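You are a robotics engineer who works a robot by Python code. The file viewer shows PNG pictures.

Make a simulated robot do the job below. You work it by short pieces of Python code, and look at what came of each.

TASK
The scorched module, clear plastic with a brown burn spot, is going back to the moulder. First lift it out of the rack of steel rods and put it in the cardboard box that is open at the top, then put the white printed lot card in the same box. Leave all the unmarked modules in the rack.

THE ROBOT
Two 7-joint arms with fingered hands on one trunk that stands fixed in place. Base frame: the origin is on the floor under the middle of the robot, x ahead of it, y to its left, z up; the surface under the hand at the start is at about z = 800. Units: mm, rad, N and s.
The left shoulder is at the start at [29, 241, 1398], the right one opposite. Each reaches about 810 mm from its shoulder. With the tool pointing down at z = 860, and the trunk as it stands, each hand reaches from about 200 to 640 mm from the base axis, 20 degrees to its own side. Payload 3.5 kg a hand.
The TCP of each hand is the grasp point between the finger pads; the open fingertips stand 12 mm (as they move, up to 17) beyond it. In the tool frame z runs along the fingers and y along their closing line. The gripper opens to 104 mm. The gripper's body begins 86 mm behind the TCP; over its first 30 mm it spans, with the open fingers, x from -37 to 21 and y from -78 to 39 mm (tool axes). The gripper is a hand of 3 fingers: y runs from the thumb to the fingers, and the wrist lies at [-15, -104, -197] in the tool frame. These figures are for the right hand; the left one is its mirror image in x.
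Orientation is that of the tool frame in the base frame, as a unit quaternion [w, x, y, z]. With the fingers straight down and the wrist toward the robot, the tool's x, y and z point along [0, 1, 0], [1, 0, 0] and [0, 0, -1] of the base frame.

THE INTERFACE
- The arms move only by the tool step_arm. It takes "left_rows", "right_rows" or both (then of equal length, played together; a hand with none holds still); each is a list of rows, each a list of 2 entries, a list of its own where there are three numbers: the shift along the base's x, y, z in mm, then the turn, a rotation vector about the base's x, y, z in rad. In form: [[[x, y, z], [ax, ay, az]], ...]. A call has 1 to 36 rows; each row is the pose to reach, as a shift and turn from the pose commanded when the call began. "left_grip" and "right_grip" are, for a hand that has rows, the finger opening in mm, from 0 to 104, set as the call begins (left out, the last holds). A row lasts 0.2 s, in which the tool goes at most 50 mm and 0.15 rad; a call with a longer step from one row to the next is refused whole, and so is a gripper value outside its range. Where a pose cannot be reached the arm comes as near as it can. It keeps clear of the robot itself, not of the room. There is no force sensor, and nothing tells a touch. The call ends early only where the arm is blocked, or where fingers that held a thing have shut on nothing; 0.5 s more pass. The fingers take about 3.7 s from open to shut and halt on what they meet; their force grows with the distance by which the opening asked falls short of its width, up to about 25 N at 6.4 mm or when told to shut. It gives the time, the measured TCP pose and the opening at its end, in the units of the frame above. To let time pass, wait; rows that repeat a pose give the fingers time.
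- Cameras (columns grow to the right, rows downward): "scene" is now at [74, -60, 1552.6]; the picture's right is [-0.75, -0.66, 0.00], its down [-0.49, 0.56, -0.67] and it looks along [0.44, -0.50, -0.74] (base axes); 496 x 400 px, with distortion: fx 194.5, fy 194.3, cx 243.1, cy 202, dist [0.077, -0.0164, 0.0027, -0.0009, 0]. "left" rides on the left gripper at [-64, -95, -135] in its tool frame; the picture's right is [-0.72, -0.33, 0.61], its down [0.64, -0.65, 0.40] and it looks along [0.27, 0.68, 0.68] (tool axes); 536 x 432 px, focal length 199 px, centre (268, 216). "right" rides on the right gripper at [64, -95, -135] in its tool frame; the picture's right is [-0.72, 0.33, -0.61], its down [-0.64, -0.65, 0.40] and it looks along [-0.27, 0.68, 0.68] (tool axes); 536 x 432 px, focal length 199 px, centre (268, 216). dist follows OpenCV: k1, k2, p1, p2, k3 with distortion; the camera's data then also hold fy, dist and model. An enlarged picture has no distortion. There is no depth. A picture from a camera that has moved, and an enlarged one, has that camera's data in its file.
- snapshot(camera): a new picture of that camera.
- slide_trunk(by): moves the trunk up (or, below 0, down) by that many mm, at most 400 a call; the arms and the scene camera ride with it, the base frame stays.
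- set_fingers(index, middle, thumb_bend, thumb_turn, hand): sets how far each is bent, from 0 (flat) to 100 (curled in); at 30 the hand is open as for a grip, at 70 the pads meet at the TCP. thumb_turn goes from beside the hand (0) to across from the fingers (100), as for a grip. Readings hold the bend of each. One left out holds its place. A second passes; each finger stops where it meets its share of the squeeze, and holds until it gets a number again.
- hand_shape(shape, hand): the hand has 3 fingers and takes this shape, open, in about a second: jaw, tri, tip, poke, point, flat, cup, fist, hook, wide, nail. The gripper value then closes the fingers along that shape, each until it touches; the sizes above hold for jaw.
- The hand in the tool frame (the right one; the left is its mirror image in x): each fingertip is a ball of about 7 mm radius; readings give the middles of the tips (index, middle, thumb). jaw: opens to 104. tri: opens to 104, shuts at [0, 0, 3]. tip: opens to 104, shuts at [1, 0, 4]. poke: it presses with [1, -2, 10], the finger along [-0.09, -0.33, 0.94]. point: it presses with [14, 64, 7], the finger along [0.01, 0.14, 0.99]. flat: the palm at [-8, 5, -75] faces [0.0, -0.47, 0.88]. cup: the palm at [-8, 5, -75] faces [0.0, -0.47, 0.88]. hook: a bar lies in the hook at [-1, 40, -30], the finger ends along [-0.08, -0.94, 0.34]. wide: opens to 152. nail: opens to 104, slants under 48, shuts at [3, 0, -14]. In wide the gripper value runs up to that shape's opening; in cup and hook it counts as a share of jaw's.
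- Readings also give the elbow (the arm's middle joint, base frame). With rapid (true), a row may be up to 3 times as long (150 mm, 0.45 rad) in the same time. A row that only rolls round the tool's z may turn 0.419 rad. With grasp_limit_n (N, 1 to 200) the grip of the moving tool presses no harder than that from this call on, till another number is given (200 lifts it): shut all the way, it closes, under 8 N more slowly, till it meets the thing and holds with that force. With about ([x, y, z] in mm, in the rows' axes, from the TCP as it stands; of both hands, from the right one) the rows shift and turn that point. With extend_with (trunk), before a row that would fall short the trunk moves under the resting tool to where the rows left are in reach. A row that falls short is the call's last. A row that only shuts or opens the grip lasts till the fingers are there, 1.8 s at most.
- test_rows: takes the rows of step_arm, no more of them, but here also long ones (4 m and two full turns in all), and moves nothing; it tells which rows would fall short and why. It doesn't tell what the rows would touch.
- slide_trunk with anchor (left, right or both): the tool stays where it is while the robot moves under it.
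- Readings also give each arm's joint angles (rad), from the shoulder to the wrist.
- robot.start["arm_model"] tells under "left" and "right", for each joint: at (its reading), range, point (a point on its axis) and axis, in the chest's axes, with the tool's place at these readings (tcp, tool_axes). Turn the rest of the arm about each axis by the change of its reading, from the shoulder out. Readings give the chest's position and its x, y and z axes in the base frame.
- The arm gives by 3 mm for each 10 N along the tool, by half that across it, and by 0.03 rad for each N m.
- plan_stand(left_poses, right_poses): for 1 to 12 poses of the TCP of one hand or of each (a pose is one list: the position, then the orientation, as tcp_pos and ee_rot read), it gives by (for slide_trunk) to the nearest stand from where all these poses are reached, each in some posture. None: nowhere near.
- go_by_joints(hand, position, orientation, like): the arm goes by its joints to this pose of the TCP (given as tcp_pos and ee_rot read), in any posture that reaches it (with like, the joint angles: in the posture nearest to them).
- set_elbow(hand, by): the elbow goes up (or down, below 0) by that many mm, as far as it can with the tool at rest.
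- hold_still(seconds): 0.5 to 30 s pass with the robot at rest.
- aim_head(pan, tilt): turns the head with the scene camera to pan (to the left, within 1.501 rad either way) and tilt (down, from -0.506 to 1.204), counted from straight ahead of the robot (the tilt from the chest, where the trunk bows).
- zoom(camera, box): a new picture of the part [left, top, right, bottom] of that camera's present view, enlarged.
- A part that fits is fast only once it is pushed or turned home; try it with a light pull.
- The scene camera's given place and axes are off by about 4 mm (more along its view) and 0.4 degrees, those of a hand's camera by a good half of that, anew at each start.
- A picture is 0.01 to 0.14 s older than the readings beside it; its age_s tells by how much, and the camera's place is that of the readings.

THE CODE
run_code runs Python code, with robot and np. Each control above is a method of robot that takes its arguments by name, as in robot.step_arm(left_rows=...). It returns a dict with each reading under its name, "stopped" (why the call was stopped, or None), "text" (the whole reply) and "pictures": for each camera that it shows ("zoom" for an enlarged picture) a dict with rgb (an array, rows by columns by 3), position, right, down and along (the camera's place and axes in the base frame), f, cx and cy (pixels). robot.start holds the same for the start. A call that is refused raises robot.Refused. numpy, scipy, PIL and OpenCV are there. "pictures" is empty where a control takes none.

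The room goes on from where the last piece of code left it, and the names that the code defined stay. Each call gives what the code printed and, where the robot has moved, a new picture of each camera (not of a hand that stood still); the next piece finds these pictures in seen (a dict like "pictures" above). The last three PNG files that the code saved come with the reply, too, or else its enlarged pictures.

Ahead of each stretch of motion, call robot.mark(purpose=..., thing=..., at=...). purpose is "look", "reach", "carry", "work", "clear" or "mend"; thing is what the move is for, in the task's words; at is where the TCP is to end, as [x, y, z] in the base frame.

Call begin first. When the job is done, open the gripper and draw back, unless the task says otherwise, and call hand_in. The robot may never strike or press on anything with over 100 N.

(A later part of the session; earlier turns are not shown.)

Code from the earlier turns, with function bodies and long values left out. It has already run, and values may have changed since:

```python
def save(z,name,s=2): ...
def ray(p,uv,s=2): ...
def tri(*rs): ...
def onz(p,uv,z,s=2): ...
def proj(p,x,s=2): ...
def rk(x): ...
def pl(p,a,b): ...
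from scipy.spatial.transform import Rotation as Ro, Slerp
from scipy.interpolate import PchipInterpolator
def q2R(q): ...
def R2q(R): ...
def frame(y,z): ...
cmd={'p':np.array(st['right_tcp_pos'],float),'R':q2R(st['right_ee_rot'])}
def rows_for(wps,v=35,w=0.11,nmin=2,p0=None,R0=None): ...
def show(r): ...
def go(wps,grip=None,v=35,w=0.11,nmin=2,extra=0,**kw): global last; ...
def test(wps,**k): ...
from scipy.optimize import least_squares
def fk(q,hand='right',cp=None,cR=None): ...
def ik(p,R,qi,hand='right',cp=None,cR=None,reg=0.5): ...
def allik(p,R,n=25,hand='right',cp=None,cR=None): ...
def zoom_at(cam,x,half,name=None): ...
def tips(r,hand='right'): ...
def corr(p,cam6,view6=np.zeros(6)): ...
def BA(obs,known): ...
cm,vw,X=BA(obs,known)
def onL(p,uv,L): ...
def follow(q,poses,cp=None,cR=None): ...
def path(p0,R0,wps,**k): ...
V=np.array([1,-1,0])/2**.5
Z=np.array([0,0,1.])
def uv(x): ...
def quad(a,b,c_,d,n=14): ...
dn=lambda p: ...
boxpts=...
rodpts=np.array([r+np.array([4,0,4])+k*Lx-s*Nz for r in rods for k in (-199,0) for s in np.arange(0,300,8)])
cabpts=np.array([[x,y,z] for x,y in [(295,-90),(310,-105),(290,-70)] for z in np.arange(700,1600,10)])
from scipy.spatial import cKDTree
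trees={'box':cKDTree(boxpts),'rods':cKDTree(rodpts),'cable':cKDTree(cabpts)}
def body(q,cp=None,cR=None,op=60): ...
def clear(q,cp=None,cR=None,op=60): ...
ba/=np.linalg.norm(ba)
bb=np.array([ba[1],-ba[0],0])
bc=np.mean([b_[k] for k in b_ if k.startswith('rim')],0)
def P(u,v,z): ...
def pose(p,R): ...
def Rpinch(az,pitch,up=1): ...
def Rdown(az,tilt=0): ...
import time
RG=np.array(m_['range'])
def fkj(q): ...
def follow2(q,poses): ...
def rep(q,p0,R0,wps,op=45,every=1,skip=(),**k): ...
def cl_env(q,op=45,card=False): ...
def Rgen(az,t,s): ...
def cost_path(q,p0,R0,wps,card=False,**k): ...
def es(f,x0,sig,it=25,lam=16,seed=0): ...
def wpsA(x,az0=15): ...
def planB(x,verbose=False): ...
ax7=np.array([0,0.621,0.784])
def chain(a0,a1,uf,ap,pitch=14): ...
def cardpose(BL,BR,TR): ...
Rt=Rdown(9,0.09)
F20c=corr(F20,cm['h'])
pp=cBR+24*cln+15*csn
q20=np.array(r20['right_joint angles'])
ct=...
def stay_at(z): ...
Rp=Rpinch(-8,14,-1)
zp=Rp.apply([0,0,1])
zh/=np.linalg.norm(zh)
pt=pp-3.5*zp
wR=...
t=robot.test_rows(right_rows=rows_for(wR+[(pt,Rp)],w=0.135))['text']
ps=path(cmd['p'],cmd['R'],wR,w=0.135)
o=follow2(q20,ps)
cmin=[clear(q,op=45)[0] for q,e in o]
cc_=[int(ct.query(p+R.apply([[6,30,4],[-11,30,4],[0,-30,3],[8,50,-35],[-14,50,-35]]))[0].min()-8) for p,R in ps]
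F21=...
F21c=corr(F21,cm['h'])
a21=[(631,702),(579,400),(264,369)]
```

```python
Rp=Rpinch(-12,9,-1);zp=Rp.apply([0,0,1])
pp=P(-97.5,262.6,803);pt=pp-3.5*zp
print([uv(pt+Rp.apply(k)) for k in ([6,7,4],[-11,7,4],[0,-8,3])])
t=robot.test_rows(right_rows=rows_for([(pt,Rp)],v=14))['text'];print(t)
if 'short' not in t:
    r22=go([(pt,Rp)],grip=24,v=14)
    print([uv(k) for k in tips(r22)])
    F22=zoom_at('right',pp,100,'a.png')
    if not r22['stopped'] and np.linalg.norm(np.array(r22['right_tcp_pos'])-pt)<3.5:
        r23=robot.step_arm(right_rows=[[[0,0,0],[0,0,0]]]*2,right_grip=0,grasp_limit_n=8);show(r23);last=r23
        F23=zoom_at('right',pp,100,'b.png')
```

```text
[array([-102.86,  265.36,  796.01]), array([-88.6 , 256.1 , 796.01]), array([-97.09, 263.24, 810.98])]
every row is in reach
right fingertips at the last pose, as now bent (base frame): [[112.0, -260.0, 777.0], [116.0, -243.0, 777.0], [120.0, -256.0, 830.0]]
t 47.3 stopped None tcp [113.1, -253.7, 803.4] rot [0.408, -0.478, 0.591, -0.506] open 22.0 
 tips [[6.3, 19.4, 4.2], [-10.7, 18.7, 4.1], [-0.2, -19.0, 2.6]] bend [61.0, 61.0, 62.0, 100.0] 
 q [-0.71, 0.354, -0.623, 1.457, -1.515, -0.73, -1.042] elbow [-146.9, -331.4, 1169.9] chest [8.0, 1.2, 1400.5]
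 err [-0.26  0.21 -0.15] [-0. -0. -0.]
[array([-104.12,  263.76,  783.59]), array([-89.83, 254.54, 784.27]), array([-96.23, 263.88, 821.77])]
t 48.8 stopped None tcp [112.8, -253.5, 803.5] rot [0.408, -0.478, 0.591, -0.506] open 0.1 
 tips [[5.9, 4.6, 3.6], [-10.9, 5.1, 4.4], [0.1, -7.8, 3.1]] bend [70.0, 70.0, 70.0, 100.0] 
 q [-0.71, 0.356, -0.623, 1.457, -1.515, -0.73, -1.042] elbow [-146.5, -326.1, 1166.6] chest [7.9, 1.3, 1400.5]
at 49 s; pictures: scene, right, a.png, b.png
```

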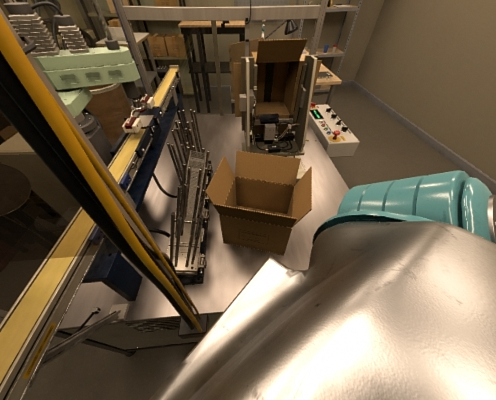

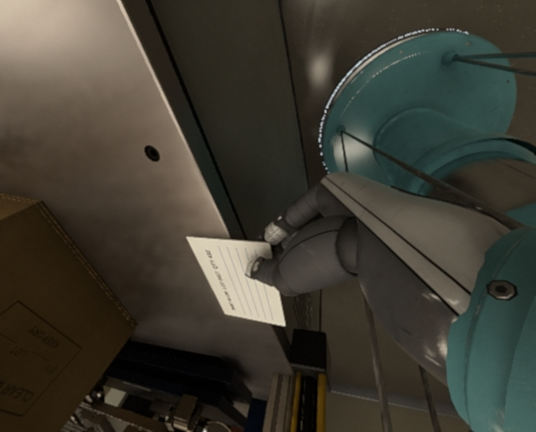

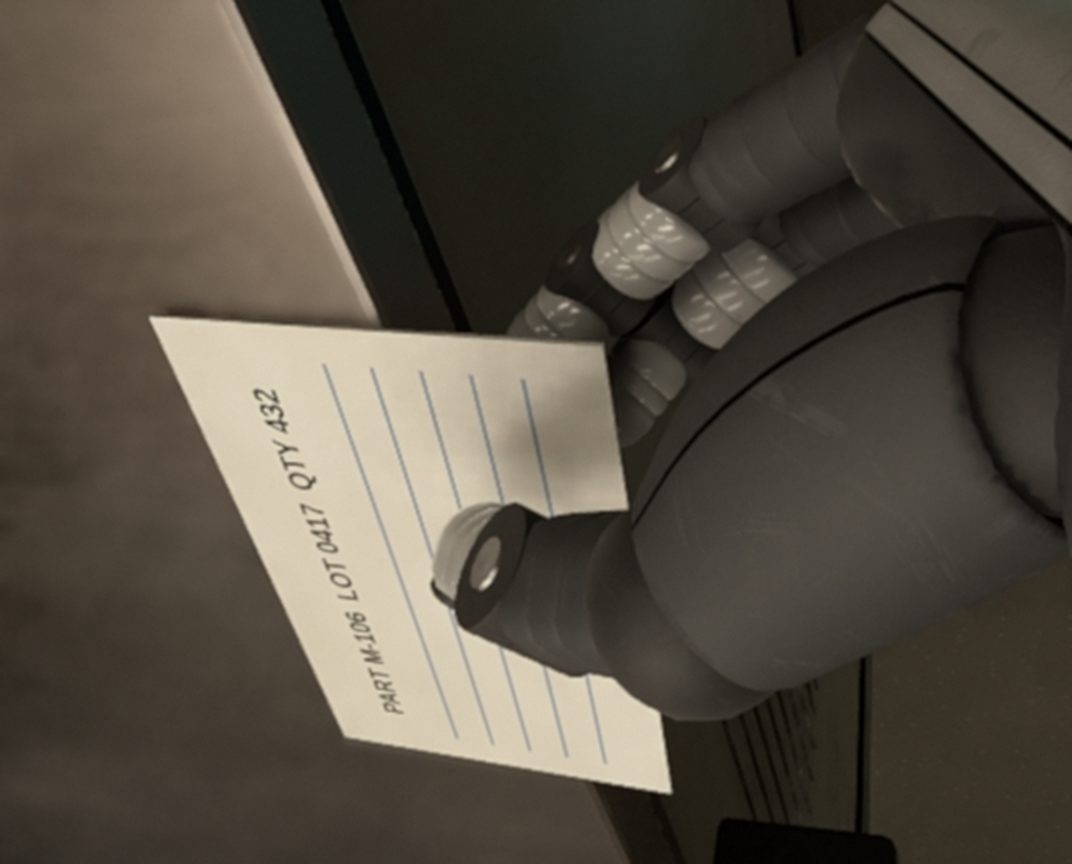

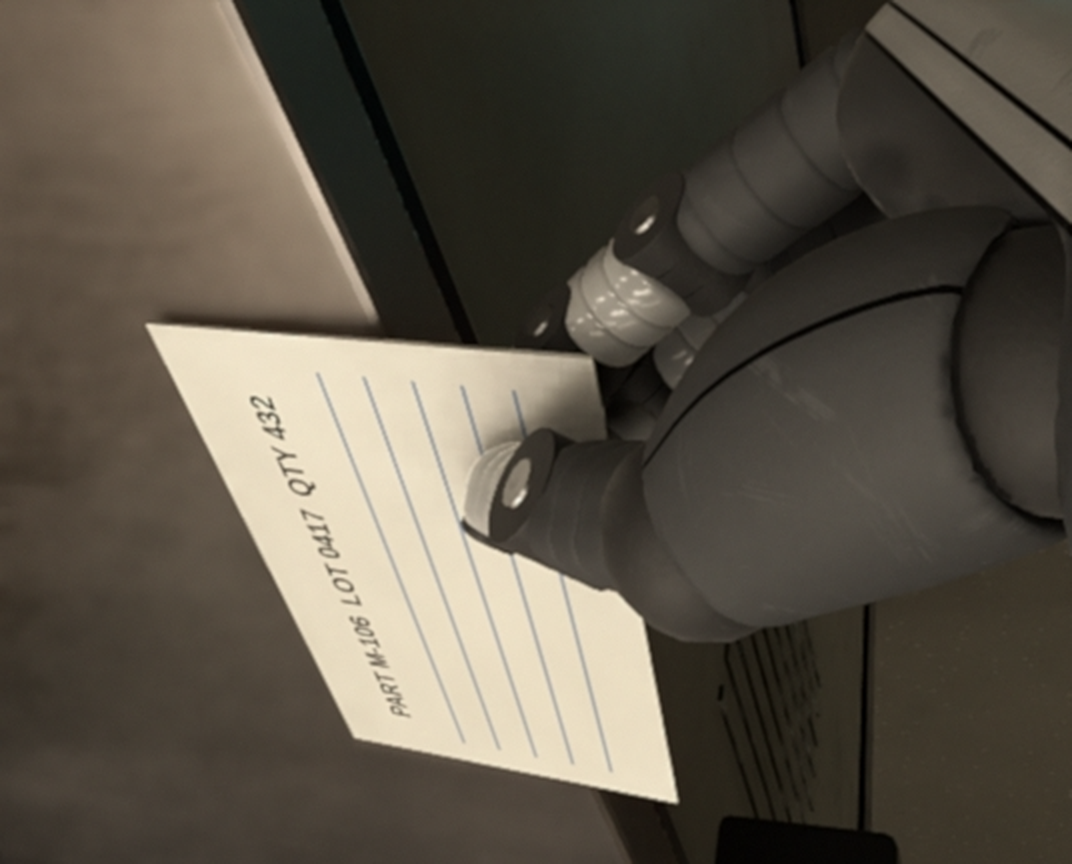

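```python
robot.mark(purpose='carry',thing='lot card',at=[350,-505,880])
r24=go([(cmd['p']+Z*35+8*V,Rp)],v=14)
F24=zoom_at('right',cmd['p'],110,'a.png')
```

```text
t 50.2 stopped None tcp [118.3, -260.4, 837.2] rot [0.408, -0.478, 0.591, -0.506] open 0.1 
 tips [[5.9, 4.6, 3.6], [-10.9, 5.1, 4.4], [0.1, -7.8, 3.1]] bend [70.0, 70.0, 70.0, 100.0] 
 q [-0.801, 0.41, -0.578, 1.655, -1.405, -0.728, -1.192] elbow [-165.8, -347.5, 1185.2] chest [7.9, 1.3, 1400.5]
 err [-0.72 -0.83 -1.35] [-0. -0. -0.]
at 50 s; pictures: scene, right, a.png
```

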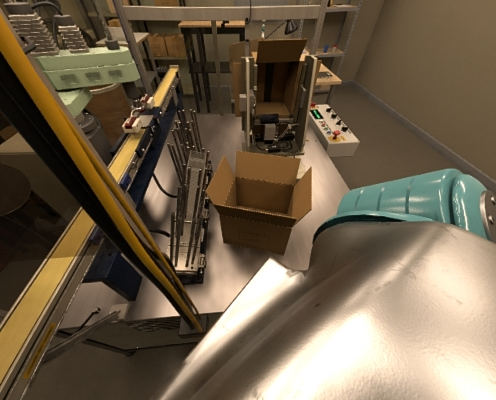

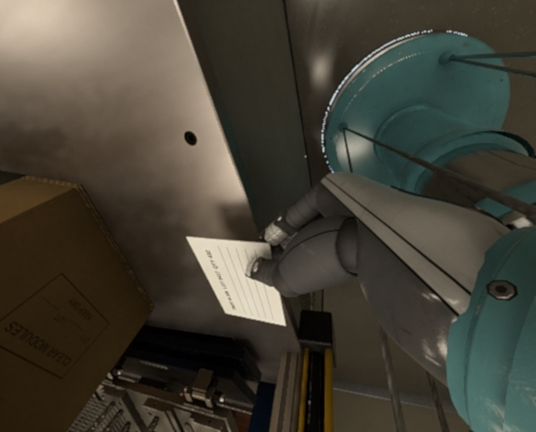

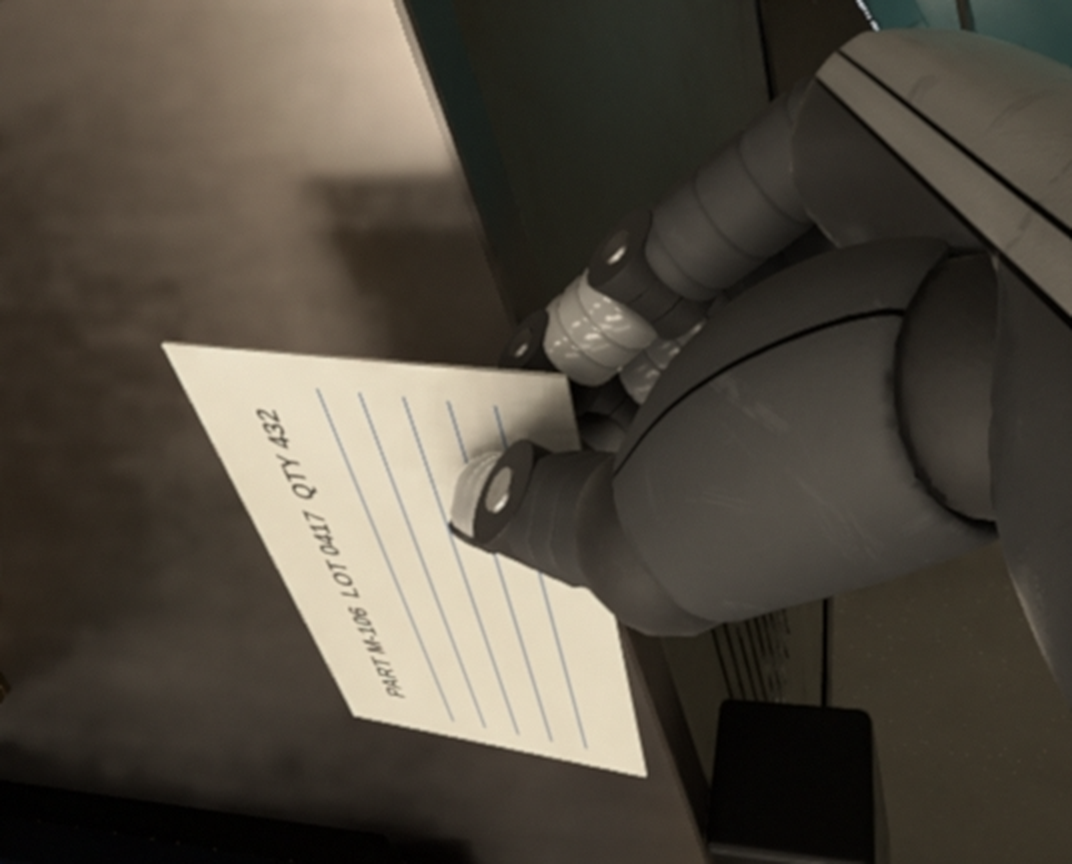

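```python
F24c=corr(F24,cm['h']);pc=[(646,777),(567,375),(162,342),(353,715)]
rys=[ray(F24c,a) for a in pc]
def fres(t):
    X=[o+d*k for (o,d),k in zip(rys,t)];n=np.linalg.norm
    return [n(X[0]-X[1])-127,n(X[1]-X[2])-76.2,n(X[2]-X[3])-127,n(X[3]-X[0])-76.2,*(X[0]+X[2]-X[1]-X[3]),n(X[0]-X[2])-n(X[1]-X[3])]
s=least_squares(fres,[np.linalg.norm(onz(F24c,a,838)-F24c['position']) for a in pc]);Xc=np.array([o+d*k for (o,d),k in zip(rys,s.x)])
CT=q2R(r24['right_ee_rot']).inv().apply(Xc-np.array(r24['right_tcp_pos']));print(s.cost,[uv(x) for x in Xc],CT)
CTd=np.vstack([np.linspace(CT[i],CT[(i+1)%4],5)[:-1] for i in range(4)])
q24=np.array(r24['right_joint angles'])
envtree=cKDTree(np.vstack([boxpts,rodpts,cabpts,trees['stay'].data]))
def cl_env(q,op=10,card=True,det=False):
    b=body(q,op=op);x,R,_=fkj(q);b['card']=(x+CTd@R.T,0)
    o=[((envtree.query(v[0])[0]-v[1]).min(),k) for k,v in b.items()]
    for k in ('card','fing','palm','wrist','cam','fore'):
        Pp,r=b[k];d=np.hypot(np.maximum(0,np.hypot(Pp[:,0],Pp[:,1])-165),np.maximum(0,1030-Pp[:,2]))-r;o.append((d.min(),k+'-trunk'))
    return [(int(a),k) for a,k in sorted(o)[:3]] if det else min(o)[0]
def Rsup(az,pitch,roll): return Rpinch(az,0,-1)*Ro.from_rotvec([-np.radians(pitch),0,0])*Ro.from_rotvec(ax7*roll)
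print(Rsup(-12,9,0).as_quat(),Rp.as_quat())
def final_pose(x):
    R=Rsup(*x[2:5]);p=bc+x[0]*ba+x[1]*bb;p[2]=815-R.apply(CT)[:,2].min();return p,R
def fc(x,verbose=False):
    p,R=final_pose(x);q,e=ik(p,R,np.array([0.4,0.8,-0.7,0.9,-1.5,0.7,-1.0]),reg=2)
    if verbose: print(p,q,e,cl_env(q,det=True),fk(q)[2][[3,5]])
    return e*3+max(0,38-cl_env(q))*2+0.3*(p[2]-815)+abs(x[4])*3
bF=es(fc,[-20,10,10,50,0],[15,15,12,6,0.2],it=20);print(bF);fc(bF[1],True)
```

```text
0.056897954174106743 [array([  5.95, 268.51, 839.91]), array([-120.35,  254.75,  841.31]), array([-128.52,  330.47,  838.13]), array([ -2.35, 344.19, 836.45])] [[-89.   -11.87  57.21]
 [  9.63  -0.68 -22.1 ]
 [ 57.57  -6.64  36.86]
 [-40.97 -17.54 116.11]]
[-0.48  0.59 -0.5   0.41] [-0.48  0.59 -0.5   0.41]
(np.float64(26.124883139272388), array([-0.21,  4.42,  9.25, 54.55,  0.17]))
[ 374.13 -500.55  899.7 ] [ 0.36  1.08 -0.79  1.37 -1.99  1.14  0.17] 0.06901693109277374 [(38, 'card'), (40, 'cam'), (43, 'palm')] [[  99.54 -497.38 1254.75]
 [ 344.82 -483.39 1120.8 ]]
at 50 s; pictures: none, as the robot has not moved
```

```python
def wpsC(x):
    pf,Rf=final_pose(x[24:29])
    return [(P(*x[i:i+3]),Rsup(*x[i+3:i+6])) for i in (0,6,12,18)]+[(pf+Z*130,Rf),(pf,Rf)]
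def costC(x):
    ps=path(cmd['p'],cmd['R'],wpsC(x),v=45,w=0.2);o=follow2(q24,ps);Q=np.array([q24]+[a for a,e in o])
    cs=np.array([cl_env(a) for a,e in o]);lim=np.minimum(Q-RG[:,0],RG[:,1]-Q).min(1)
    return sum(e for a,e in o)*2+np.sum(np.maximum(0,42-cs)**2)/15+150*np.maximum(0,0.22-lim).sum()+len(ps)*3+30*np.sum(np.diff(Q,axis=0)**2)+0.5*(ps[-1][0][2]-815)
sg=[20,15,20,8,8,.2]*4+[10,10,10,5,0.2]
cands=[]
t0=time.time()
for x0 in ([-60,320,980,10,0,0.3, -50,380,1160,0,-5,0.6, -50,500,1230,-10,15,0.9, -80,600,1190,-10,45,1.0, 0,10,-10,52,1.0],
           [-40,335,980,20,20,1.0, -30,380,1190,20,10,1.8, -50,500,1260,10,25,2.0, -80,600,1200,0,45,2.0, 0,20,0,50,2.0]):
    b=es(costC,x0,sg,it=36);cands.append(b);print(b,time.time()-t0)
for b in cands:
    wC=wpsC(b[1]);ps=path(cmd['p'],cmd['R'],wC,v=45,w=0.2);o=follow2(q24,ps)
    for (p,_),(q,e) in list(zip(ps,o))[::2]: print(uv(p).round(),q,round(e,1),fk(q)[2][3].round(),cl_env(q,det=True))
    print(robot.test_rows(right_rows=rows_for(wC,v=45,w=0.2))['text'])
```

```text
(np.float64(1123.7674394811634), array([-103.06,  339.83,  997.68,   15.21,  -19.35,   -0.23,   38.11,  432.62, 1046.85,  -11.3 ,   -7.24,    0.7 ,   -6.82,  541.24, 1220.85,  -17.04,   37.35,
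          0.58,  -87.39,  575.78, 1136.72,   -5.54,   44.4 ,    0.97,   -6.65,    7.52,    8.96,   55.24,    0.4 ])) 23.163211345672607
(np.float64(620.1843343958202), array([ -62.84,  402.9 ,  906.62,   14.29,   26.9 ,    0.8 ,   19.64,  377.91, 1164.29,    3.73,   62.22,    1.18,  -67.28,  528.36, 1226.92,   -5.96,   38.72,
          1.74,  -98.9 ,  545.79, 1187.89,  -11.95,   40.5 ,    2.31,   -8.47,  -21.91,    1.45,   60.92,    2.35])) 45.342477321624756
[-103.  275.  859.] [-0.84  0.47 -0.58  1.71 -1.47 -0.73 -1.15] 0.1 [-165. -364. 1201.] [(35, 'fore-trunk'), (38, 'wrist-trunk'), (98, 'card')]
[-112.  310.  943.] [-0.95  0.77 -0.57  1.86 -1.77 -0.82 -0.96] 0.0 [-145. -440. 1251.] [(94, 'wrist-trunk'), (95, 'fore-trunk'), (103, 'card')]
[-102.  341.  999.] [-0.92  1.   -0.58  1.85 -2.05 -0.94 -0.78] 0.0 [-101. -486. 1276.] [(73, 'card'), (116, 'card-trunk'), (121, 'thumb')]
[ -61.  370. 1017.] [-0.9   0.89 -0.49  2.06 -1.73 -0.82 -0.84] 0.0 [-117. -465. 1257.] [(49, 'card'), (97, 'fore-trunk'), (97, 'thumb')]
[  -5.  403. 1028.] [-0.73  0.67 -0.45  2.21 -1.2  -0.76 -1.15] 0.0 [-119. -419. 1203.] [(29, 'card'), (47, 'fore-trunk'), (50, 'wrist-trunk')]
[  36.  431. 1044.] [-0.5   0.5  -0.46  2.31 -0.75 -1.   -1.36] 0.0 [ -84. -373. 1150.] [(7, 'card'), (38, 'fore-trunk'), (41, 'wrist-trunk')]
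[  38.  466. 1111.] [-0.16  0.54 -0.3   2.48 -0.07 -1.62 -1.71] 33.2 [   6. -387. 1134.] [(-2, 'thumb'), (5, 'card'), (11, 'fing')]
[  12.  519. 1203.] [ 0.42  0.85 -0.16  2.44  0.85 -1.98 -1.54] 49.1 [ 133. -463. 1222.] [(24, 'card'), (42, 'fing'), (57, 'palm')]
[ -35.  556. 1203.] [ 0.48  1.16 -0.2   2.21  1.22 -1.9  -1.53] 0.0 [ 109. -514. 1297.] [(51, 'card'), (87, 'fing'), (99, 'palm')]
[ -89.  578. 1132.] [-0.    1.26  0.06  2.08  1.23 -1.64 -1.64] 0.0 [  54. -528. 1308.] [(44, 'fing'), (50, 'palm'), (73, 'card')]
[ -97.  603. 1087.] [ 0.01  1.26 -0.06  1.91  1.23 -1.56 -2.14] 0.1 [  56. -527. 1305.] [(51, 'palm'), (53, 'card'), (55, 'fing')]
[ -96.  619. 1037.] [ 0.15  1.19 -0.25  1.72  1.17 -1.55 -2.62] 0.2 [  71. -517. 1284.] [(41, 'card'), (61, 'palm'), (65, 'fing')]
[-96. 620. 960.] [ 0.16  1.05 -0.36  1.55  1.05 -1.43 -2.74] 0.0 [  76. -498. 1246.] [(36, 'palm'), (39, 'card'), (49, 'fing')]
[-96. 620. 901.] [ 0.19  0.94 -0.42  1.37  0.96 -1.32 -2.81] 0.1 [  85. -477. 1218.] [(31, 'fore'), (34, 'palm'), (38, 'card')]
right hand would fall short: row 13, 14, 15, 16, 17, 18 (row 13: joint 4 at its end (1 is at the shoulder); short by 22.0 mm and 0.07 rad; another posture of the arm reaches the last pose; with extend_with the robot looks for a place from which the rows are in reach)
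right fingertips at the last pose, as now bent (base frame): [[367.0, -512.0, 895.0], [371.0, -496.0, 895.0], [378.0, -508.0, 903.0]]
[-96. 289. 843.] [-0.8   0.45 -0.53  1.75 -1.22 -0.68 -1.31] 0.0 [-159. -359. 1192.] [(29, 'fore-trunk'), (32, 'wrist-trunk'), (98, 'palm')]
[-76. 372. 875.] [-0.67  0.77 -0.48  2.03 -0.37 -0.75 -1.59] 0.0 [ -98. -440. 1209.] [(65, 'card'), (84, 'fore-trunk'), (87, 'wrist-trunk')]
[-56. 406. 927.] [-0.51  1.   -0.43  2.24  0.21 -0.97 -1.58] 0.0 [ -37. -487. 1236.] [(34, 'cam'), (37, 'card'), (74, 'wrist')]
[ -27.  396. 1017.] [-0.15  0.89 -0.41  2.47  0.55 -1.65 -1.47] 0.0 [  20. -468. 1199.] [(43, 'card'), (71, 'cam'), (73, 'thumb')]
[   4.  379. 1114.] [ 0.58  0.85 -0.72  2.46  1.15 -1.98 -0.93] 30.9 [ 158. -455. 1228.] [(44, 'card'), (64, 'palm'), (68, 'wrist')]
[  19.  385. 1174.] [ 1.01  0.88 -0.92  2.31  1.54 -1.98 -0.62] 7.1 [ 213. -458. 1297.] [(24, 'card'), (53, 'fing'), (54, 'palm')]
[ -25.  467. 1212.] [ 1.    1.2  -0.75  2.27  1.52 -1.87 -0.64] 0.0 [ 145. -515. 1344.] [(68, 'card'), (71, 'fing'), (76, 'palm')]
[ -70.  531. 1227.] [ 0.92  1.48 -0.68  2.2   1.47 -1.64 -0.58] 0.2 [  78. -539. 1387.] [(98, 'card'), (107, 'fing'), (113, 'palm')]
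[ -90.  541. 1209.] [ 0.87  1.54 -0.72  2.12  1.47 -1.56 -0.31] 0.1 [  64. -541. 1396.] [(80, 'card'), (110, 'fing'), (119, 'palm')]
[-101.  553. 1169.] [ 0.81  1.51 -0.77  1.98  1.45 -1.52 -0.2 ] 0.1 [  71. -540. 1385.] [(57, 'card'), (96, 'fing'), (108, 'thumb')]
[ -93.  582. 1079.] [ 0.78  1.23 -0.87  1.63  1.32 -1.57 -0.45] 0.0 [ 124. -518. 1323.] [(39, 'card'), (75, 'palm'), (77, 'fing')]
[-90. 591. 986.] [ 0.75  1.01 -0.96  1.28  1.22 -1.5  -0.64] 0.0 [ 160. -483. 1275.] [(34, 'card'), (39, 'palm'), (49, 'fing')]
[-90. 591. 907.] [ 0.71  0.85 -1.    1.    1.17 -1.33 -0.75] 0.0 [ 177. -452. 1240.] [(32, 'cam'), (33, 'card'), (35, 'palm')]
every row is in reach
right fingertips at the last pose, as now bent (base frame): [[350.0, -476.0, 883.0], [362.0, -488.0, 882.0], [349.0, -487.0, 893.0]]
at 50 s; pictures: scene
```

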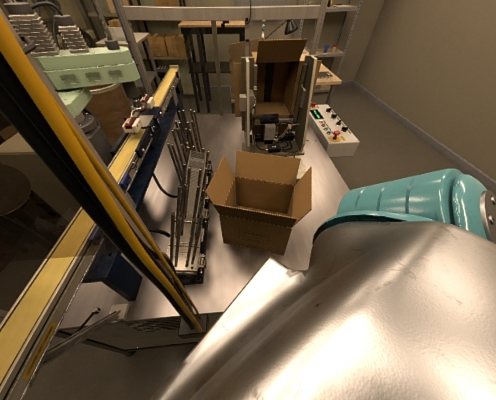

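```python
def planD(x,verbose=False):
    pf,Rf=final_pose(x[14:19]);qa=x[:7];qb_=x[7:14]
    Q=np.vstack([np.linspace(q24,qa,12),np.linspace(qa,qb_,10)[1:]])
    pB,RB,_=fkj(qb_);RB=Ro.from_matrix(RB)
    w=[(pf+Z*150,Rf),(pf,Rf)];ps=path(pB,RB,w,v=50,w=0.2);o=follow2(qb_,ps);Q=np.vstack([Q,[a for a,e in o]])
    cs=np.array([cl_env(a) for a in Q]);lim=np.minimum(Q-RG[:,0],RG[:,1]-Q).min(1)
    Xs=np.array([fkj(q)[0] for q in Q])
    if verbose:
        for q,xx in zip(Q,Xs): print(uv(xx).round(),q,fk(q)[2][3].round(),cl_env(q,det=True))
        return Q,w
    return sum(e for a,e in o)*2+np.sum(np.maximum(0,np.r_[[55]*21,[42]*len(o)]-cs)**2)/15+150*np.maximum(0,0.2-lim).sum()+len(ps)*3+30*np.sum(np.diff(Q,axis=0)**2)+0.5*(pf[2]-815)+0.05*np.linalg.norm(np.diff(Xs,axis=0),axis=1).sum()
x0=[0.0,1.55,-0.5,2.3,1.2,-1.0,-0.9, 0.6,1.75,-0.6,1.95,1.7,-1.3,-0.7, 0,-5,5,55,2.3]
sg=[.12,.12,.12,.04,.2,.15,.2]*2+[10,10,8,4,.2]
t0=time.time();bD=es(planD,x0,sg,it=45,lam=18);print(bD,time.time()-t0)
QD,wDn=planD(bD[1],True)
wJ=[(fkj(q)[0],Ro.from_matrix(fkj(q)[1])) for q in QD[[2,5,8,11,14,17,20]]]+wDn
ps=path(cmd['p'],cmd['R'],wJ,v=40,w=0.135);o=follow2(q24,ps);print(len(ps))
for (p,_),(q,e) in list(zip(ps,o))[::2]: print(uv(p).round(),q,round(e,1),fk(q)[2][3].round(),cl_env(q,det=True))
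print(robot.test_rows(right_rows=rows_for(wJ,v=50,w=0.2))['text'])
```

```text
(np.float64(521.59815838286), array([ -0.07,   1.35,  -0.61,   2.34,   1.89,  -0.86,  -1.13,   0.87,   1.65,  -0.11,   2.07,   1.59,  -1.59,  -0.69,  -6.63, -18.15,  -0.57,  57.97,   2.52])) 31.11014699935913
[-100.  268.  838.] [-0.8   0.41 -0.58  1.66 -1.41 -0.73 -1.19] [-163. -346. 1189.] [(29, 'fore-trunk'), (34, 'wrist-trunk'), (94, 'card')]
[-106.  304.  829.] [-0.73  0.5  -0.58  1.72 -1.11 -0.74 -1.19] [-142. -370. 1184.] [(38, 'fore-trunk'), (41, 'wrist-trunk'), (102, 'palm')]
[-108.  331.  823.] [-0.67  0.58 -0.58  1.78 -0.81 -0.75 -1.18] [-120. -393. 1182.] [(48, 'fore-trunk'), (51, 'wrist-trunk'), (82, 'card')]
[-104.  348.  820.] [-0.6   0.67 -0.59  1.84 -0.51 -0.76 -1.18] [ -97. -414. 1184.] [(58, 'card'), (64, 'fore-trunk'), (67, 'wrist-trunk')]
[-95. 356. 823.] [-0.54  0.75 -0.59  1.9  -0.21 -0.78 -1.17] [ -74. -435. 1190.] [(52, 'card'), (84, 'fore-trunk'), (87, 'wrist-trunk')]
[-84. 355. 833.] [-0.47  0.84 -0.59  1.96  0.09 -0.79 -1.17] [ -52. -454. 1199.] [(60, 'card'), (100, 'fore'), (100, 'palm')]
[-70. 347. 850.] [-0.4   0.92 -0.6   2.03  0.39 -0.8  -1.16] [ -31. -471. 1211.] [(71, 'fore'), (77, 'card'), (88, 'wrist')]
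[-57. 332. 876.] [-0.34  1.01 -0.6   2.09  0.69 -0.81 -1.16] [ -11. -487. 1227.] [(50, 'fore'), (64, 'wrist'), (85, 'palm')]
[-46. 311. 910.] [-0.27  1.1  -0.6   2.15  0.99 -0.82 -1.15] [   7. -501. 1246.] [(43, 'fore'), (50, 'wrist'), (75, 'palm')]
[-37. 288. 952.] [-0.2   1.18 -0.6   2.21  1.29 -0.83 -1.14] [  22. -513. 1267.] [(47, 'fore'), (50, 'wrist'), (63, 'fing')]
[ -31.  263. 1002.] [-0.14  1.27 -0.61  2.27  1.59 -0.85 -1.14] [  35. -523. 1290.] [(57, 'fing-trunk'), (60, 'fore'), (61, 'palm-trunk')]
[ -28.  238. 1058.] [-0.07  1.35 -0.61  2.34  1.89 -0.86 -1.13] [  44. -531. 1315.] [(42, 'card-trunk'), (46, 'fing-trunk'), (52, 'palm-trunk')]
[ -19.  292. 1069.] [ 0.03  1.39 -0.55  2.31  1.86 -0.94 -1.08] [  53. -534. 1328.] [(85, 'wrist'), (91, 'fing-trunk'), (95, 'palm-trunk')]
[ -11.  346. 1089.] [ 0.14  1.42 -0.5   2.28  1.83 -1.02 -1.04] [  60. -536. 1342.] [(70, 'palm'), (88, 'wrist'), (89, 'thumb')]
[  -6.  399. 1118.] [ 0.24  1.45 -0.44  2.25  1.79 -1.1  -0.99] [  64. -538. 1357.] [(35, 'card'), (46, 'palm'), (53, 'thumb')]
[  -5.  448. 1155.] [ 0.35  1.48 -0.39  2.22  1.76 -1.18 -0.94] [  65. -540. 1372.] [(7, 'card'), (44, 'thumb'), (45, 'fing')]
[ -10.  491. 1200.] [ 0.45  1.52 -0.33  2.19  1.73 -1.27 -0.89] [  64. -541. 1386.] [(43, 'card'), (75, 'fing'), (89, 'thumb')]
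[ -20.  527. 1251.] [ 0.55  1.55 -0.28  2.16  1.69 -1.35 -0.84] [  59. -542. 1400.] [(103, 'card'), (107, 'fing'), (127, 'palm')]
[ -36.  556. 1305.] [ 0.66  1.58 -0.22  2.13  1.66 -1.43 -0.79] [  53. -542. 1413.] [(160, 'card'), (161, 'fing'), (177, 'palm')]
[ -60.  575. 1361.] [ 0.76  1.61 -0.16  2.1   1.63 -1.51 -0.74] [  44. -542. 1424.] [(215, 'fing'), (217, 'card'), (234, 'palm')]
[ -89.  584. 1416.] [ 0.87  1.65 -0.11  2.07  1.59 -1.59 -0.69] [  33. -541. 1433.] [(251, 'upper'), (270, 'card'), (277, 'fing')]
[ -89.  585. 1398.] [ 0.87  1.67 -0.18  2.08  1.59 -1.56 -0.66] [  29. -541. 1436.] [(249, 'card'), (251, 'upper'), (262, 'fing')]
[ -89.  587. 1361.] [ 0.83  1.68 -0.26  2.1   1.56 -1.53 -0.6 ] [  30. -541. 1435.] [(209, 'card'), (232, 'fing'), (246, 'palm')]
[ -89.  589. 1315.] [ 0.76  1.63 -0.32  2.09  1.5  -1.53 -0.53] [  42. -542. 1424.] [(163, 'card'), (193, 'fing'), (205, 'palm')]
[ -89.  591. 1268.] [ 0.7   1.56 -0.37  2.05  1.43 -1.56 -0.47] [  58. -542. 1404.] [(123, 'card'), (154, 'fing'), (164, 'palm')]
[ -89.  592. 1222.] [ 0.66  1.46 -0.43  1.98  1.36 -1.6  -0.43] [  76. -539. 1378.] [(97, 'card'), (121, 'fing'), (127, 'palm')]
[ -89.  593. 1176.] [ 0.64  1.36 -0.49  1.89  1.3  -1.63 -0.4 ] [  93. -532. 1351.] [(84, 'card'), (98, 'palm'), (100, 'fing')]
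[ -89.  594. 1130.] [ 0.63  1.26 -0.55  1.76  1.24 -1.65 -0.4 ] [ 109. -523. 1324.] [(64, 'card'), (84, 'palm'), (97, 'fing')]
[ -89.  595. 1084.] [ 0.63  1.15 -0.61  1.59  1.2  -1.67 -0.41] [ 127. -509. 1298.] [(43, 'card'), (74, 'palm'), (79, 'fing')]
[ -89.  595. 1037.] [ 0.65  1.04 -0.66  1.39  1.15 -1.66 -0.45] [ 145. -491. 1274.] [(34, 'card'), (54, 'palm'), (61, 'fing')]
[-89. 595. 991.] [ 0.61  0.97 -0.69  1.29  1.11 -1.56 -0.49] [ 149. -480. 1257.] [(34, 'card'), (39, 'palm'), (49, 'fing')]
[-89. 595. 945.] [ 0.59  0.9  -0.72  1.15  1.06 -1.46 -0.55] [ 156. -464. 1239.] [(33, 'palm'), (34, 'card'), (45, 'cam')]
[-89. 595. 908.] [ 0.6   0.82 -0.74  1.01  1.03 -1.37 -0.61] [ 165. -448. 1225.] [(31, 'cam'), (33, 'palm'), (34, 'card')]
[-89. 595. 890.] [ 0.6   0.78 -0.75  0.92  1.02 -1.33 -0.65] [ 171. -438. 1218.] [(24, 'cam'), (33, 'palm'), (34, 'card')]
46
[-102.  278.  835.] [-0.8   0.42 -0.55  1.67 -1.33 -0.7  -1.2 ] 0.1 [-161. -349. 1188.] [(32, 'fore-trunk'), (36, 'wrist-trunk'), (99, 'palm')]
[-110.  319.  825.] [-0.76  0.47 -0.47  1.74 -0.98 -0.65 -1.26] 0.0 [-148. -365. 1185.] [(47, 'fore-trunk'), (50, 'wrist-trunk'), (101, 'card')]
[-100.  338.  823.] [-0.69  0.55 -0.47  1.84 -0.55 -0.72 -1.35] 0.0 [-125. -386. 1181.] [(53, 'fore-trunk'), (56, 'wrist-trunk'), (72, 'card')]
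[-88. 351. 827.] [-0.6   0.66 -0.47  1.93 -0.14 -0.79 -1.37] 0.2 [ -95. -414. 1183.] [(60, 'card'), (78, 'fore-trunk'), (81, 'wrist-trunk')]
[-83. 354. 835.] [-0.54  0.77 -0.44  1.98  0.24 -0.81 -1.34] 0.1 [ -69. -441. 1194.] [(64, 'card'), (95, 'fore'), (101, 'palm')]
[-68. 337. 864.] [-0.47  0.88 -0.43  2.06  0.63 -0.89 -1.33] 0.2 [ -45. -465. 1208.] [(61, 'fore'), (70, 'wrist'), (90, 'palm')]
[-47. 312. 908.] [-0.42  0.95 -0.37  2.15  0.97 -0.97 -1.28] 0.2 [ -27. -479. 1220.] [(47, 'fore'), (51, 'wrist'), (76, 'palm')]
[-34. 277. 970.] [-0.38  1.01 -0.3   2.26  1.29 -1.09 -1.17] 0.0 [ -13. -491. 1233.] [(58, 'fore'), (61, 'fing'), (61, 'wrist')]
[ -29.  242. 1041.] [-0.39  1.06 -0.19  2.35  1.61 -1.15 -1.04] 0.1 [  -7. -501. 1248.] [(43, 'fing-trunk'), (48, 'palm-trunk'), (52, 'card-trunk')]
[ -24.  262. 1078.] [-0.36  1.14 -0.08  2.41  1.69 -1.16 -0.94] 0.1 [   6. -513. 1269.] [(63, 'fing-trunk'), (66, 'card-trunk'), (67, 'palm-trunk')]
[ -10.  352. 1100.] [-0.13  1.21 -0.07  2.3   1.7  -1.27 -0.93] 0.0 [  40. -522. 1288.] [(65, 'palm'), (86, 'fing'), (89, 'thumb')]
[  -6.  425. 1135.] [ 0.03  1.28 -0.05  2.23  1.68 -1.34 -0.92] 0.1 [  58. -529. 1312.] [(4, 'card'), (39, 'thumb'), (45, 'fing')]
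[  -5.  487. 1191.] [ 0.24  1.35 -0.05  2.18  1.65 -1.41 -0.87] 0.2 [  71. -534. 1338.] [(32, 'card'), (66, 'fing'), (79, 'thumb')]
[ -21.  529. 1254.] [ 0.33  1.45  0.02  2.16  1.64 -1.46 -0.82] 0.1 [  67. -540. 1372.] [(107, 'card'), (110, 'fing'), (130, 'palm')]
[ -57.  559. 1338.] [ 0.27  1.48  0.36  2.11  1.64 -1.63 -0.78] 0.0 [  59. -541. 1387.] [(195, 'card'), (198, 'fing'), (215, 'palm')]
[ -86.  582. 1409.] [ 0.35  1.57  0.44  2.04  1.61 -1.67 -0.74] 0.1 [  49. -542. 1418.] [(251, 'upper'), (260, 'card'), (269, 'fing')]
[ -90.  586. 1404.] [ 0.28  1.69  0.4   2.01  1.62 -1.62 -0.63] 0.1 [  42. -539. 1450.] [(251, 'upper'), (251, 'card'), (267, 'fing')]
[ -91.  589. 1344.] [ 0.13  1.74  0.32  1.99  1.63 -1.55 -0.52] 0.1 [  49. -536. 1461.] [(188, 'card'), (216, 'fing'), (228, 'palm')]
[ -90.  592. 1252.] [-0.16  1.81  0.25  1.94  1.63 -1.37 -0.41] 0.0 [  70. -531. 1471.] [(115, 'card'), (139, 'fing'), (147, 'palm')]
[ -90.  594. 1149.] [-0.64  1.97  0.31  1.77  1.73 -1.1  -0.35] 0.0 [ 128. -514. 1481.] [(72, 'card'), (87, 'palm'), (97, 'fing')]
[ -89.  595. 1054.] [-1.12  2.15  0.43  1.47  1.97 -0.95 -0.43] 5.4 [ 200. -485. 1447.] [(36, 'card'), (60, 'palm'), (66, 'fing')]
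[-89. 595. 975.] [-1.12  2.34  0.27  1.31  2.29 -0.72 -0.6 ] 125.7 [ 237. -451. 1462.] [(5, 'card'), (14, 'palm'), (16, 'fing')]
[-89. 595. 905.] [-1.12  2.45  0.16  1.25  2.57 -0.55 -0.76] 225.5 [ 254. -429. 1469.] [(-12, 'fing'), (-11, 'palm'), (3, 'card')]
every row is in reach
right fingertips at the last pose, as now bent (base frame): [[355.0, -478.0, 884.0], [364.0, -492.0, 883.0], [351.0, -489.0, 893.0]]
at 50 s; pictures: scene
```

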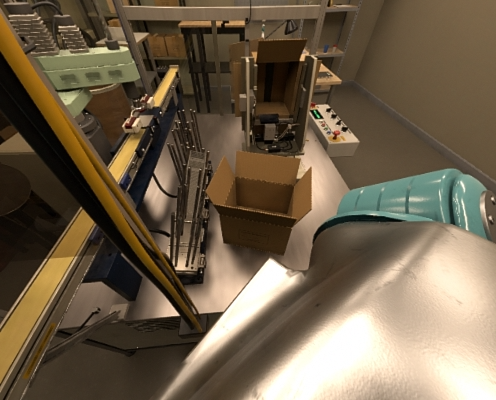

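```python
from scipy.sparse import lil_matrix
TB=np.vstack([np.linspace([-15,-104,-197],[-12,-55,-130],3),np.linspace([-8,-50,-120],[-5,25,-75],3),[[64,-95,-135]],np.linspace([-3,45,-55],[-3,10,3],3),np.linspace([0,-42,-90],[0,-12,0],3),CTd])
TRAD=np.r_[[42]*3,[33]*3,30,[17]*3,[14]*3,[3]*len(CTd)]
def knot(q,target):
    x,R,pts=fk(q);Pp=np.vstack([x+TB@R.T,np.linspace(pts[3],pts[5],7)[:-1]]);rr=np.r_[TRAD,[42]*6]
    d=envtree.query(Pp)[0]-rr
    dt=np.hypot(np.maximum(0,np.hypot(Pp[:,0],Pp[:,1])-165),np.maximum(0,1030-Pp[:,2]))-rr
    return np.r_[np.maximum(0,target-d),0.6*np.maximum(0,45-dt)],x,R,Pp
NK=26
tg=np.r_[[60]*(NK-7),np.linspace(55,42,7)]
def trres(z):
    Q=np.vstack([q24,z.reshape(NK,7)]);out=[];xs=[fk(q24)[0]]
    for i in range(1,NK+1):
        h,x,R,Pp=knot(Q[i],tg[i-1]);xs.append(x)
        J=fkj((Q[i]+Q[i-1])/2)[2];dq=Q[i]-Q[i-1];nul=dq-J.T@np.linalg.solve(J@J.T+1e-6*np.eye(6),J@dq)
        zl=Pp[13:13+len(CTd),2].min()
        out.append(np.r_[0.12*h,12*dq,40*nul,0.06*(xs[i]-xs[i-1]),25*(Q[i]-2*Q[i-1]+Q[max(i-2,0)])*(i>1),40*np.maximum(0,0.2-np.minimum(Q[i]-RG[:,0],RG[:,1]-Q[i])),
            (zl-815)*1.0 if i==NK else 0.2*max(0,(838+8*i if i<6 else 0)-zl), 0.04*(x[2]-815)*(i==NK)])
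    return np.concatenate(out)
keys=np.array([q24,[-0.5,0.8,-0.45,2.15,0.0,-0.9,-1.3],[-0.15,1.2,-0.45,2.3,1.2,-1.2,-0.9],[0.35,1.55,-0.45,2.3,1.7,-1.25,-0.7],[0.6,1.65,-0.5,2.25,1.7,-1.35,-0.6],[0.63,1.4,-0.5,1.9,1.3,-1.55,-0.4],[0.62,1.04,-0.66,1.4,1.15,-1.6,-0.45],[0.6,0.78,-0.75,0.92,1.02,-1.33,-0.65]])
Q0=PchipInterpolator([0,5,10,14,16,19,22,26],keys)(np.arange(1,NK+1))
m=len(trres(Q0.ravel()))//NK;Sp=lil_matrix((m*NK,7*NK))
for i in range(NK): Sp[i*m:(i+1)*m,max(0,i-2)*7:(i+1)*7]=1
t0=time.time();s=least_squares(trres,Q0.ravel(),jac_sparsity=Sp,max_nfev=60,diff_step=None,x_scale=0.05);print(s.cost,time.time()-t0)
QT=s.x.reshape(NK,7)
for q in QT: x,R,pts=fk(q);print(uv(x).round(),R[:,2],q,pts[3].round(),cl_env(q,det=True)[:2])
```

```text
179.54997373935197 13.67939019203186
[-96. 302. 852.] [ 0.94 -0.29 -0.19] [-0.8   0.47 -0.52  1.78 -1.18 -0.7  -1.24] [-157. -364. 1193.] [(27, 'fore-trunk'), (30, 'wrist-trunk')]
[-86. 327. 868.] [ 0.91 -0.35 -0.23] [-0.79  0.53 -0.49  1.91 -0.95 -0.71 -1.29] [-148. -381. 1196.] [(29, 'fore-trunk'), (32, 'wrist-trunk')]
[-71. 344. 885.] [ 0.86 -0.41 -0.3 ] [-0.75  0.59 -0.47  2.03 -0.71 -0.75 -1.31] [-135. -396. 1196.] [(37, 'fore-trunk'), (40, 'wrist-trunk')]
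[-54. 355. 901.] [ 0.81 -0.44 -0.39] [-0.7   0.64 -0.45  2.13 -0.46 -0.82 -1.33] [-119. -410. 1194.] [(48, 'fore-trunk'), (51, 'wrist-trunk')]
[-38. 361. 914.] [ 0.75 -0.45 -0.49] [-0.63  0.69 -0.43  2.22 -0.22 -0.91 -1.33] [ -98. -422. 1192.] [(62, 'card'), (62, 'fore-trunk')]
[-26. 364. 925.] [ 0.67 -0.43 -0.61] [-0.55  0.73 -0.41  2.27  0.03 -1.01 -1.33] [ -76. -434. 1189.] [(62, 'card'), (81, 'fore-trunk')]
[-16. 367. 937.] [ 0.58 -0.39 -0.71] [-0.46  0.77 -0.38  2.3   0.28 -1.11 -1.32] [ -51. -444. 1188.] [(66, 'card'), (91, 'cam')]
[ -7. 368. 952.] [ 0.5  -0.35 -0.8 ] [-0.36  0.81 -0.34  2.32  0.53 -1.21 -1.32] [ -27. -452. 1189.] [(73, 'card'), (73, 'cam')]
[ -1. 368. 974.] [ 0.41 -0.29 -0.86] [-0.26  0.85 -0.3   2.32  0.76 -1.32 -1.32] [  -3. -460. 1193.] [(59, 'cam'), (75, 'wrist')]
[   2.  369. 1001.] [ 0.34 -0.23 -0.91] [-0.16  0.88 -0.27  2.32  0.98 -1.42 -1.32] [  19. -468. 1199.] [(53, 'cam'), (69, 'wrist')]
[   1.  373. 1033.] [ 0.29 -0.18 -0.94] [-0.07  0.92 -0.23  2.32  1.18 -1.52 -1.34] [  39. -477. 1210.] [(60, 'cam'), (68, 'card')]
[  -2.  382. 1068.] [ 0.27 -0.15 -0.95] [ 0.03  0.97 -0.18  2.32  1.35 -1.62 -1.36] [  57. -486. 1224.] [(61, 'card'), (66, 'thumb')]
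[  -8.  406. 1107.] [ 0.3  -0.16 -0.94] [ 0.12  1.03 -0.13  2.32  1.46 -1.7  -1.39] [  72. -497. 1244.] [(44, 'thumb'), (58, 'card')]
[ -27.  487. 1171.] [ 0.41 -0.34 -0.85] [ 0.25  1.16 -0.03  2.27  1.48 -1.77 -1.41] [  83. -517. 1287.] [(43, 'fing'), (49, 'card')]
[ -41.  512. 1183.] [ 0.37 -0.39 -0.85] [ 0.28  1.2  -0.01  2.19  1.49 -1.8  -1.41] [  84. -521. 1299.] [(61, 'fing'), (61, 'card')]
[ -50.  527. 1176.] [ 0.3  -0.39 -0.87] [ 0.28  1.19 -0.02  2.1   1.5  -1.8  -1.4 ] [  84. -521. 1298.] [(63, 'fing'), (75, 'card')]
[ -55.  541. 1162.] [ 0.23 -0.38 -0.9 ] [ 0.27  1.18 -0.03  2.    1.49 -1.79 -1.39] [  85. -519. 1293.] [(61, 'fing'), (75, 'card')]
[ -60.  555. 1145.] [ 0.16 -0.36 -0.92] [ 0.27  1.15 -0.03  1.89  1.48 -1.76 -1.38] [  86. -516. 1286.] [(58, 'fing'), (75, 'card')]
[ -65.  568. 1126.] [ 0.09 -0.33 -0.94] [ 0.26  1.13 -0.04  1.79  1.47 -1.73 -1.37] [  87. -512. 1278.] [(56, 'fing'), (68, 'palm')]
[ -70.  577. 1101.] [ 0.03 -0.3  -0.95] [ 0.26  1.09 -0.05  1.69  1.45 -1.7  -1.36] [  88. -508. 1269.] [(53, 'fing'), (61, 'palm')]
[ -74.  582. 1073.] [-0.03 -0.27 -0.96] [ 0.25  1.06 -0.07  1.59  1.43 -1.66 -1.35] [  89. -502. 1258.] [(52, 'fing'), (57, 'palm')]
[ -79.  586. 1044.] [-0.08 -0.24 -0.97] [ 0.24  1.02 -0.09  1.5   1.41 -1.61 -1.34] [  91. -496. 1248.] [(51, 'fing'), (54, 'card')]
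[ -83.  589. 1016.] [-0.12 -0.22 -0.97] [ 0.24  0.98 -0.1   1.41  1.38 -1.57 -1.33] [  92. -489. 1238.] [(49, 'fing'), (50, 'card')]
[-87. 591. 986.] [-0.16 -0.2  -0.97] [ 0.24  0.94 -0.12  1.32  1.35 -1.51 -1.32] [  94. -482. 1228.] [(45, 'fing'), (48, 'card')]
[-92. 591. 957.] [-0.2  -0.19 -0.96] [ 0.24  0.9  -0.14  1.23  1.32 -1.46 -1.32] [  96. -474. 1218.] [(41, 'fing'), (42, 'palm')]
[-97. 589. 926.] [-0.23 -0.19 -0.96] [ 0.24  0.86 -0.16  1.15  1.28 -1.4  -1.32] [  99. -465. 1208.] [(34, 'fore'), (39, 'palm')]
at 50 s; pictures: none, as the robot has not moved
```

```python
def trres(z):
    Q=np.vstack([q24,z.reshape(NK,7)]);out=[];x0_,R0_,_=fk(q24);xs=[x0_];cs=[x0_+R0_@CT[3]]
    for i in range(1,NK+1):
        h,x,R,Pp=knot(Q[i],tg[i-1]);xs.append(x);cs.append(x+R@CT[3])
        h2=knot((Q[i]+Q[i-1])/2,tg[i-1])[0]
        J=fkj((Q[i]+Q[i-1])/2)[2];dq=Q[i]-Q[i-1];nul=dq-J.T@np.linalg.solve(J@J.T+1e-6*np.eye(6),J@dq)
        zl=Pp[13:13+len(CTd),2].min()
        out.append(np.r_[0.11*h,0.11*h2,12*dq,40*nul,0.06*(xs[i]-xs[i-1]),0.4*max(0,np.linalg.norm(cs[i]-cs[i-1])-48),25*(Q[i]-2*Q[i-1]+Q[max(i-2,0)])*(i>1),40*np.maximum(0,0.2-np.minimum(Q[i]-RG[:,0],RG[:,1]-Q[i])),
            (zl-815)*1.0 if i==NK else 0.2*max(0,(830+4*i if i<6 else 0)-zl), 0.16*(x[2]-860)*(i==NK)])
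    return np.concatenate(out)
m=len(trres(Q0.ravel()))//NK;Sp=lil_matrix((m*NK,7*NK))
for i in range(NK): Sp[i*m:(i+1)*m,max(0,i-2)*7:(i+1)*7]=1
keys=np.array([q24,[-0.6,0.7,-0.45,2.2,-0.2,-0.9,-1.3],[-0.1,1.05,-0.4,2.32,1.1,-1.3,-1.1],[0.5,1.5,-0.55,2.32,1.85,-1.4,-0.8],[0.65,1.55,-0.5,2.28,1.8,-1.5,-0.75],[0.63,1.4,-0.5,1.9,1.4,-1.55,-0.7],[0.62,1.04,-0.66,1.4,1.15,-1.55,-0.7],[0.6,0.78,-0.75,0.92,1.02,-1.3,-0.8]])
Q0=PchipInterpolator([0,4,9,14,16,19,22,26],keys)(np.arange(1,NK+1))
print([cl_env(q,det=True)[0] for q in Q0])
t0=time.time();s=least_squares(trres,Q0.ravel(),jac_sparsity=Sp,max_nfev=70,x_scale=0.05);print(s.cost,time.time()-t0)
QT=s.x.reshape(NK,7)
for q in QT: x,R,pts=fk(q);print(uv(x).round(),R[:,2],q,pts[3].round(),cl_env(q,det=True)[:2])
print(R@np.array([0,1,0]),(x+CT@R.T))
```

```text
[(17, 'fore-trunk'), (26, 'fore-trunk'), (45, 'fore-trunk'), (59, 'card'), (64, 'card'), (76, 'card'), (78, 'cam'), (67, 'cam'), (65, 'cam'), (71, 'wrist'), (75, 'thumb'), (71, 'thumb'), (46, 'card'), (15, 'card'), (4, 'card'), (40, 'card'), (58, 'card'), (77, 'card'), (76, 'card'), (43, 'card'), (20, 'card'), (14, 'card'), (20, 'card'), (24, 'card'), (25, 'card'), (20, 'card')]
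218.6642152952241 19.632089614868164
[-102.  300.  845.] [ 0.93 -0.31 -0.21] [-0.8   0.47 -0.52  1.78 -1.15 -0.69 -1.22] [-157. -365. 1194.] [(30, 'fore-trunk'), (33, 'wrist-trunk')]
[-94. 322. 857.] [ 0.88 -0.39 -0.28] [-0.79  0.53 -0.48  1.9  -0.89 -0.69 -1.23] [-148. -382. 1197.] [(33, 'fore-trunk'), (36, 'wrist-trunk')]
[-80. 336. 871.] [ 0.81 -0.45 -0.38] [-0.76  0.59 -0.46  2.01 -0.63 -0.72 -1.23] [-136. -397. 1198.] [(41, 'fore-trunk'), (44, 'wrist-trunk')]
[-66. 344. 884.] [ 0.73 -0.48 -0.49] [-0.71  0.65 -0.43  2.12 -0.36 -0.79 -1.21] [-119. -412. 1197.] [(55, 'fore-trunk'), (58, 'wrist-trunk')]
[-52. 349. 897.] [ 0.63 -0.47 -0.61] [-0.65  0.71 -0.41  2.2  -0.09 -0.87 -1.18] [ -99. -427. 1197.] [(63, 'card'), (73, 'fore-trunk')]
[-39. 354. 913.] [ 0.53 -0.44 -0.72] [-0.57  0.77 -0.37  2.25  0.17 -0.96 -1.15] [ -76. -442. 1198.] [(63, 'card'), (86, 'palm')]
[-29. 359. 932.] [ 0.43 -0.39 -0.81] [-0.49  0.83 -0.32  2.29  0.43 -1.05 -1.12] [ -52. -456. 1201.] [(66, 'card'), (87, 'fore')]
[-20. 364. 957.] [ 0.33 -0.33 -0.89] [-0.4   0.88 -0.26  2.31  0.69 -1.15 -1.09] [ -28. -468. 1207.] [(71, 'wrist'), (73, 'card')]
[-14. 367. 986.] [ 0.23 -0.26 -0.94] [-0.31  0.93 -0.2   2.32  0.94 -1.24 -1.06] [  -6. -478. 1214.] [(59, 'wrist'), (66, 'cam')]
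[ -10.  369. 1022.] [ 0.15 -0.19 -0.97] [-0.22  0.97 -0.14  2.32  1.17 -1.34 -1.03] [  14. -488. 1224.] [(60, 'wrist'), (66, 'palm')]
[  -8.  371. 1062.] [ 0.08 -0.13 -0.99] [-0.13  1.02 -0.08  2.32  1.39 -1.43 -1.01] [  32. -496. 1236.] [(70, 'palm'), (72, 'thumb')]
[  -8.  371. 1106.] [ 0.04 -0.08 -1.  ] [-0.04  1.06 -0.03  2.31  1.59 -1.51 -0.99] [  48. -503. 1249.] [(62, 'palm'), (71, 'card')]
[ -10.  372. 1151.] [ 0.03 -0.04 -1.  ] [ 0.06  1.1   0.03  2.32  1.76 -1.58 -0.97] [  62. -510. 1264.] [(61, 'card'), (75, 'palm')]
[ -13.  377. 1194.] [ 0.06 -0.02 -1.  ] [ 0.16  1.15  0.08  2.32  1.9  -1.64 -0.96] [  73. -516. 1281.] [(59, 'card'), (85, 'fing')]
[ -14.  387. 1233.] [ 0.13 -0.02 -0.99] [ 0.26  1.19  0.12  2.31  1.99 -1.67 -0.97] [  81. -521. 1299.] [(55, 'card'), (96, 'fing')]
[ -17.  412. 1259.] [ 0.2  -0.06 -0.98] [ 0.34  1.24  0.14  2.27  2.   -1.7  -0.98] [  85. -526. 1316.] [(55, 'card'), (110, 'fing')]
[ -24.  444. 1261.] [ 0.2  -0.13 -0.97] [ 0.37  1.27  0.11  2.19  1.95 -1.72 -1.  ] [  84. -529. 1327.] [(59, 'card'), (121, 'fing')]
[ -33.  475. 1240.] [ 0.13 -0.19 -0.97] [ 0.37  1.28  0.04  2.09  1.87 -1.73 -1.02] [  84. -529. 1327.] [(64, 'card'), (115, 'fing')]
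[ -42.  503. 1209.] [ 0.04 -0.22 -0.97] [ 0.36  1.27 -0.04  1.98  1.78 -1.73 -1.03] [  86. -528. 1321.] [(63, 'card'), (86, 'fing')]
[ -52.  529. 1175.] [-0.04 -0.25 -0.97] [ 0.36  1.24 -0.11  1.87  1.69 -1.72 -1.04] [  89. -524. 1312.] [(56, 'card'), (66, 'fing')]
[ -61.  551. 1136.] [-0.12 -0.27 -0.96] [ 0.37  1.19 -0.18  1.75  1.59 -1.69 -1.05] [  94. -519. 1298.] [(55, 'card'), (59, 'fing')]
[ -70.  569. 1093.] [-0.19 -0.29 -0.94] [ 0.38  1.14 -0.25  1.62  1.49 -1.66 -1.05] [ 101. -511. 1283.] [(53, 'card'), (54, 'fing')]
[ -80.  584. 1049.] [-0.27 -0.31 -0.91] [ 0.39  1.08 -0.32  1.49  1.38 -1.61 -1.04] [ 108. -501. 1267.] [(48, 'card'), (55, 'fing')]
[ -86.  590. 1000.] [-0.33 -0.33 -0.88] [ 0.4   1.   -0.39  1.37  1.27 -1.55 -1.02] [ 117. -488. 1248.] [(43, 'card'), (46, 'fing')]
[-94. 590. 950.] [-0.39 -0.37 -0.84] [ 0.42  0.92 -0.46  1.24  1.15 -1.47 -0.99] [ 126. -472. 1229.] [(35, 'palm'), (37, 'card')]
[-105.  585.  899.] [-0.44 -0.44 -0.78] [ 0.42  0.83 -0.54  1.12  1.01 -1.39 -0.97] [ 134. -454. 1211.] [(32, 'palm'), (36, 'card')]
[ 0.41  0.68 -0.61] [[ 380.32 -573.7   851.23]
 [ 340.93 -473.14  918.16]
 [ 274.17 -474.98  881.41]
 [ 313.64 -575.26  814.36]]
at 50 s; pictures: none, as the robot has not moved
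```

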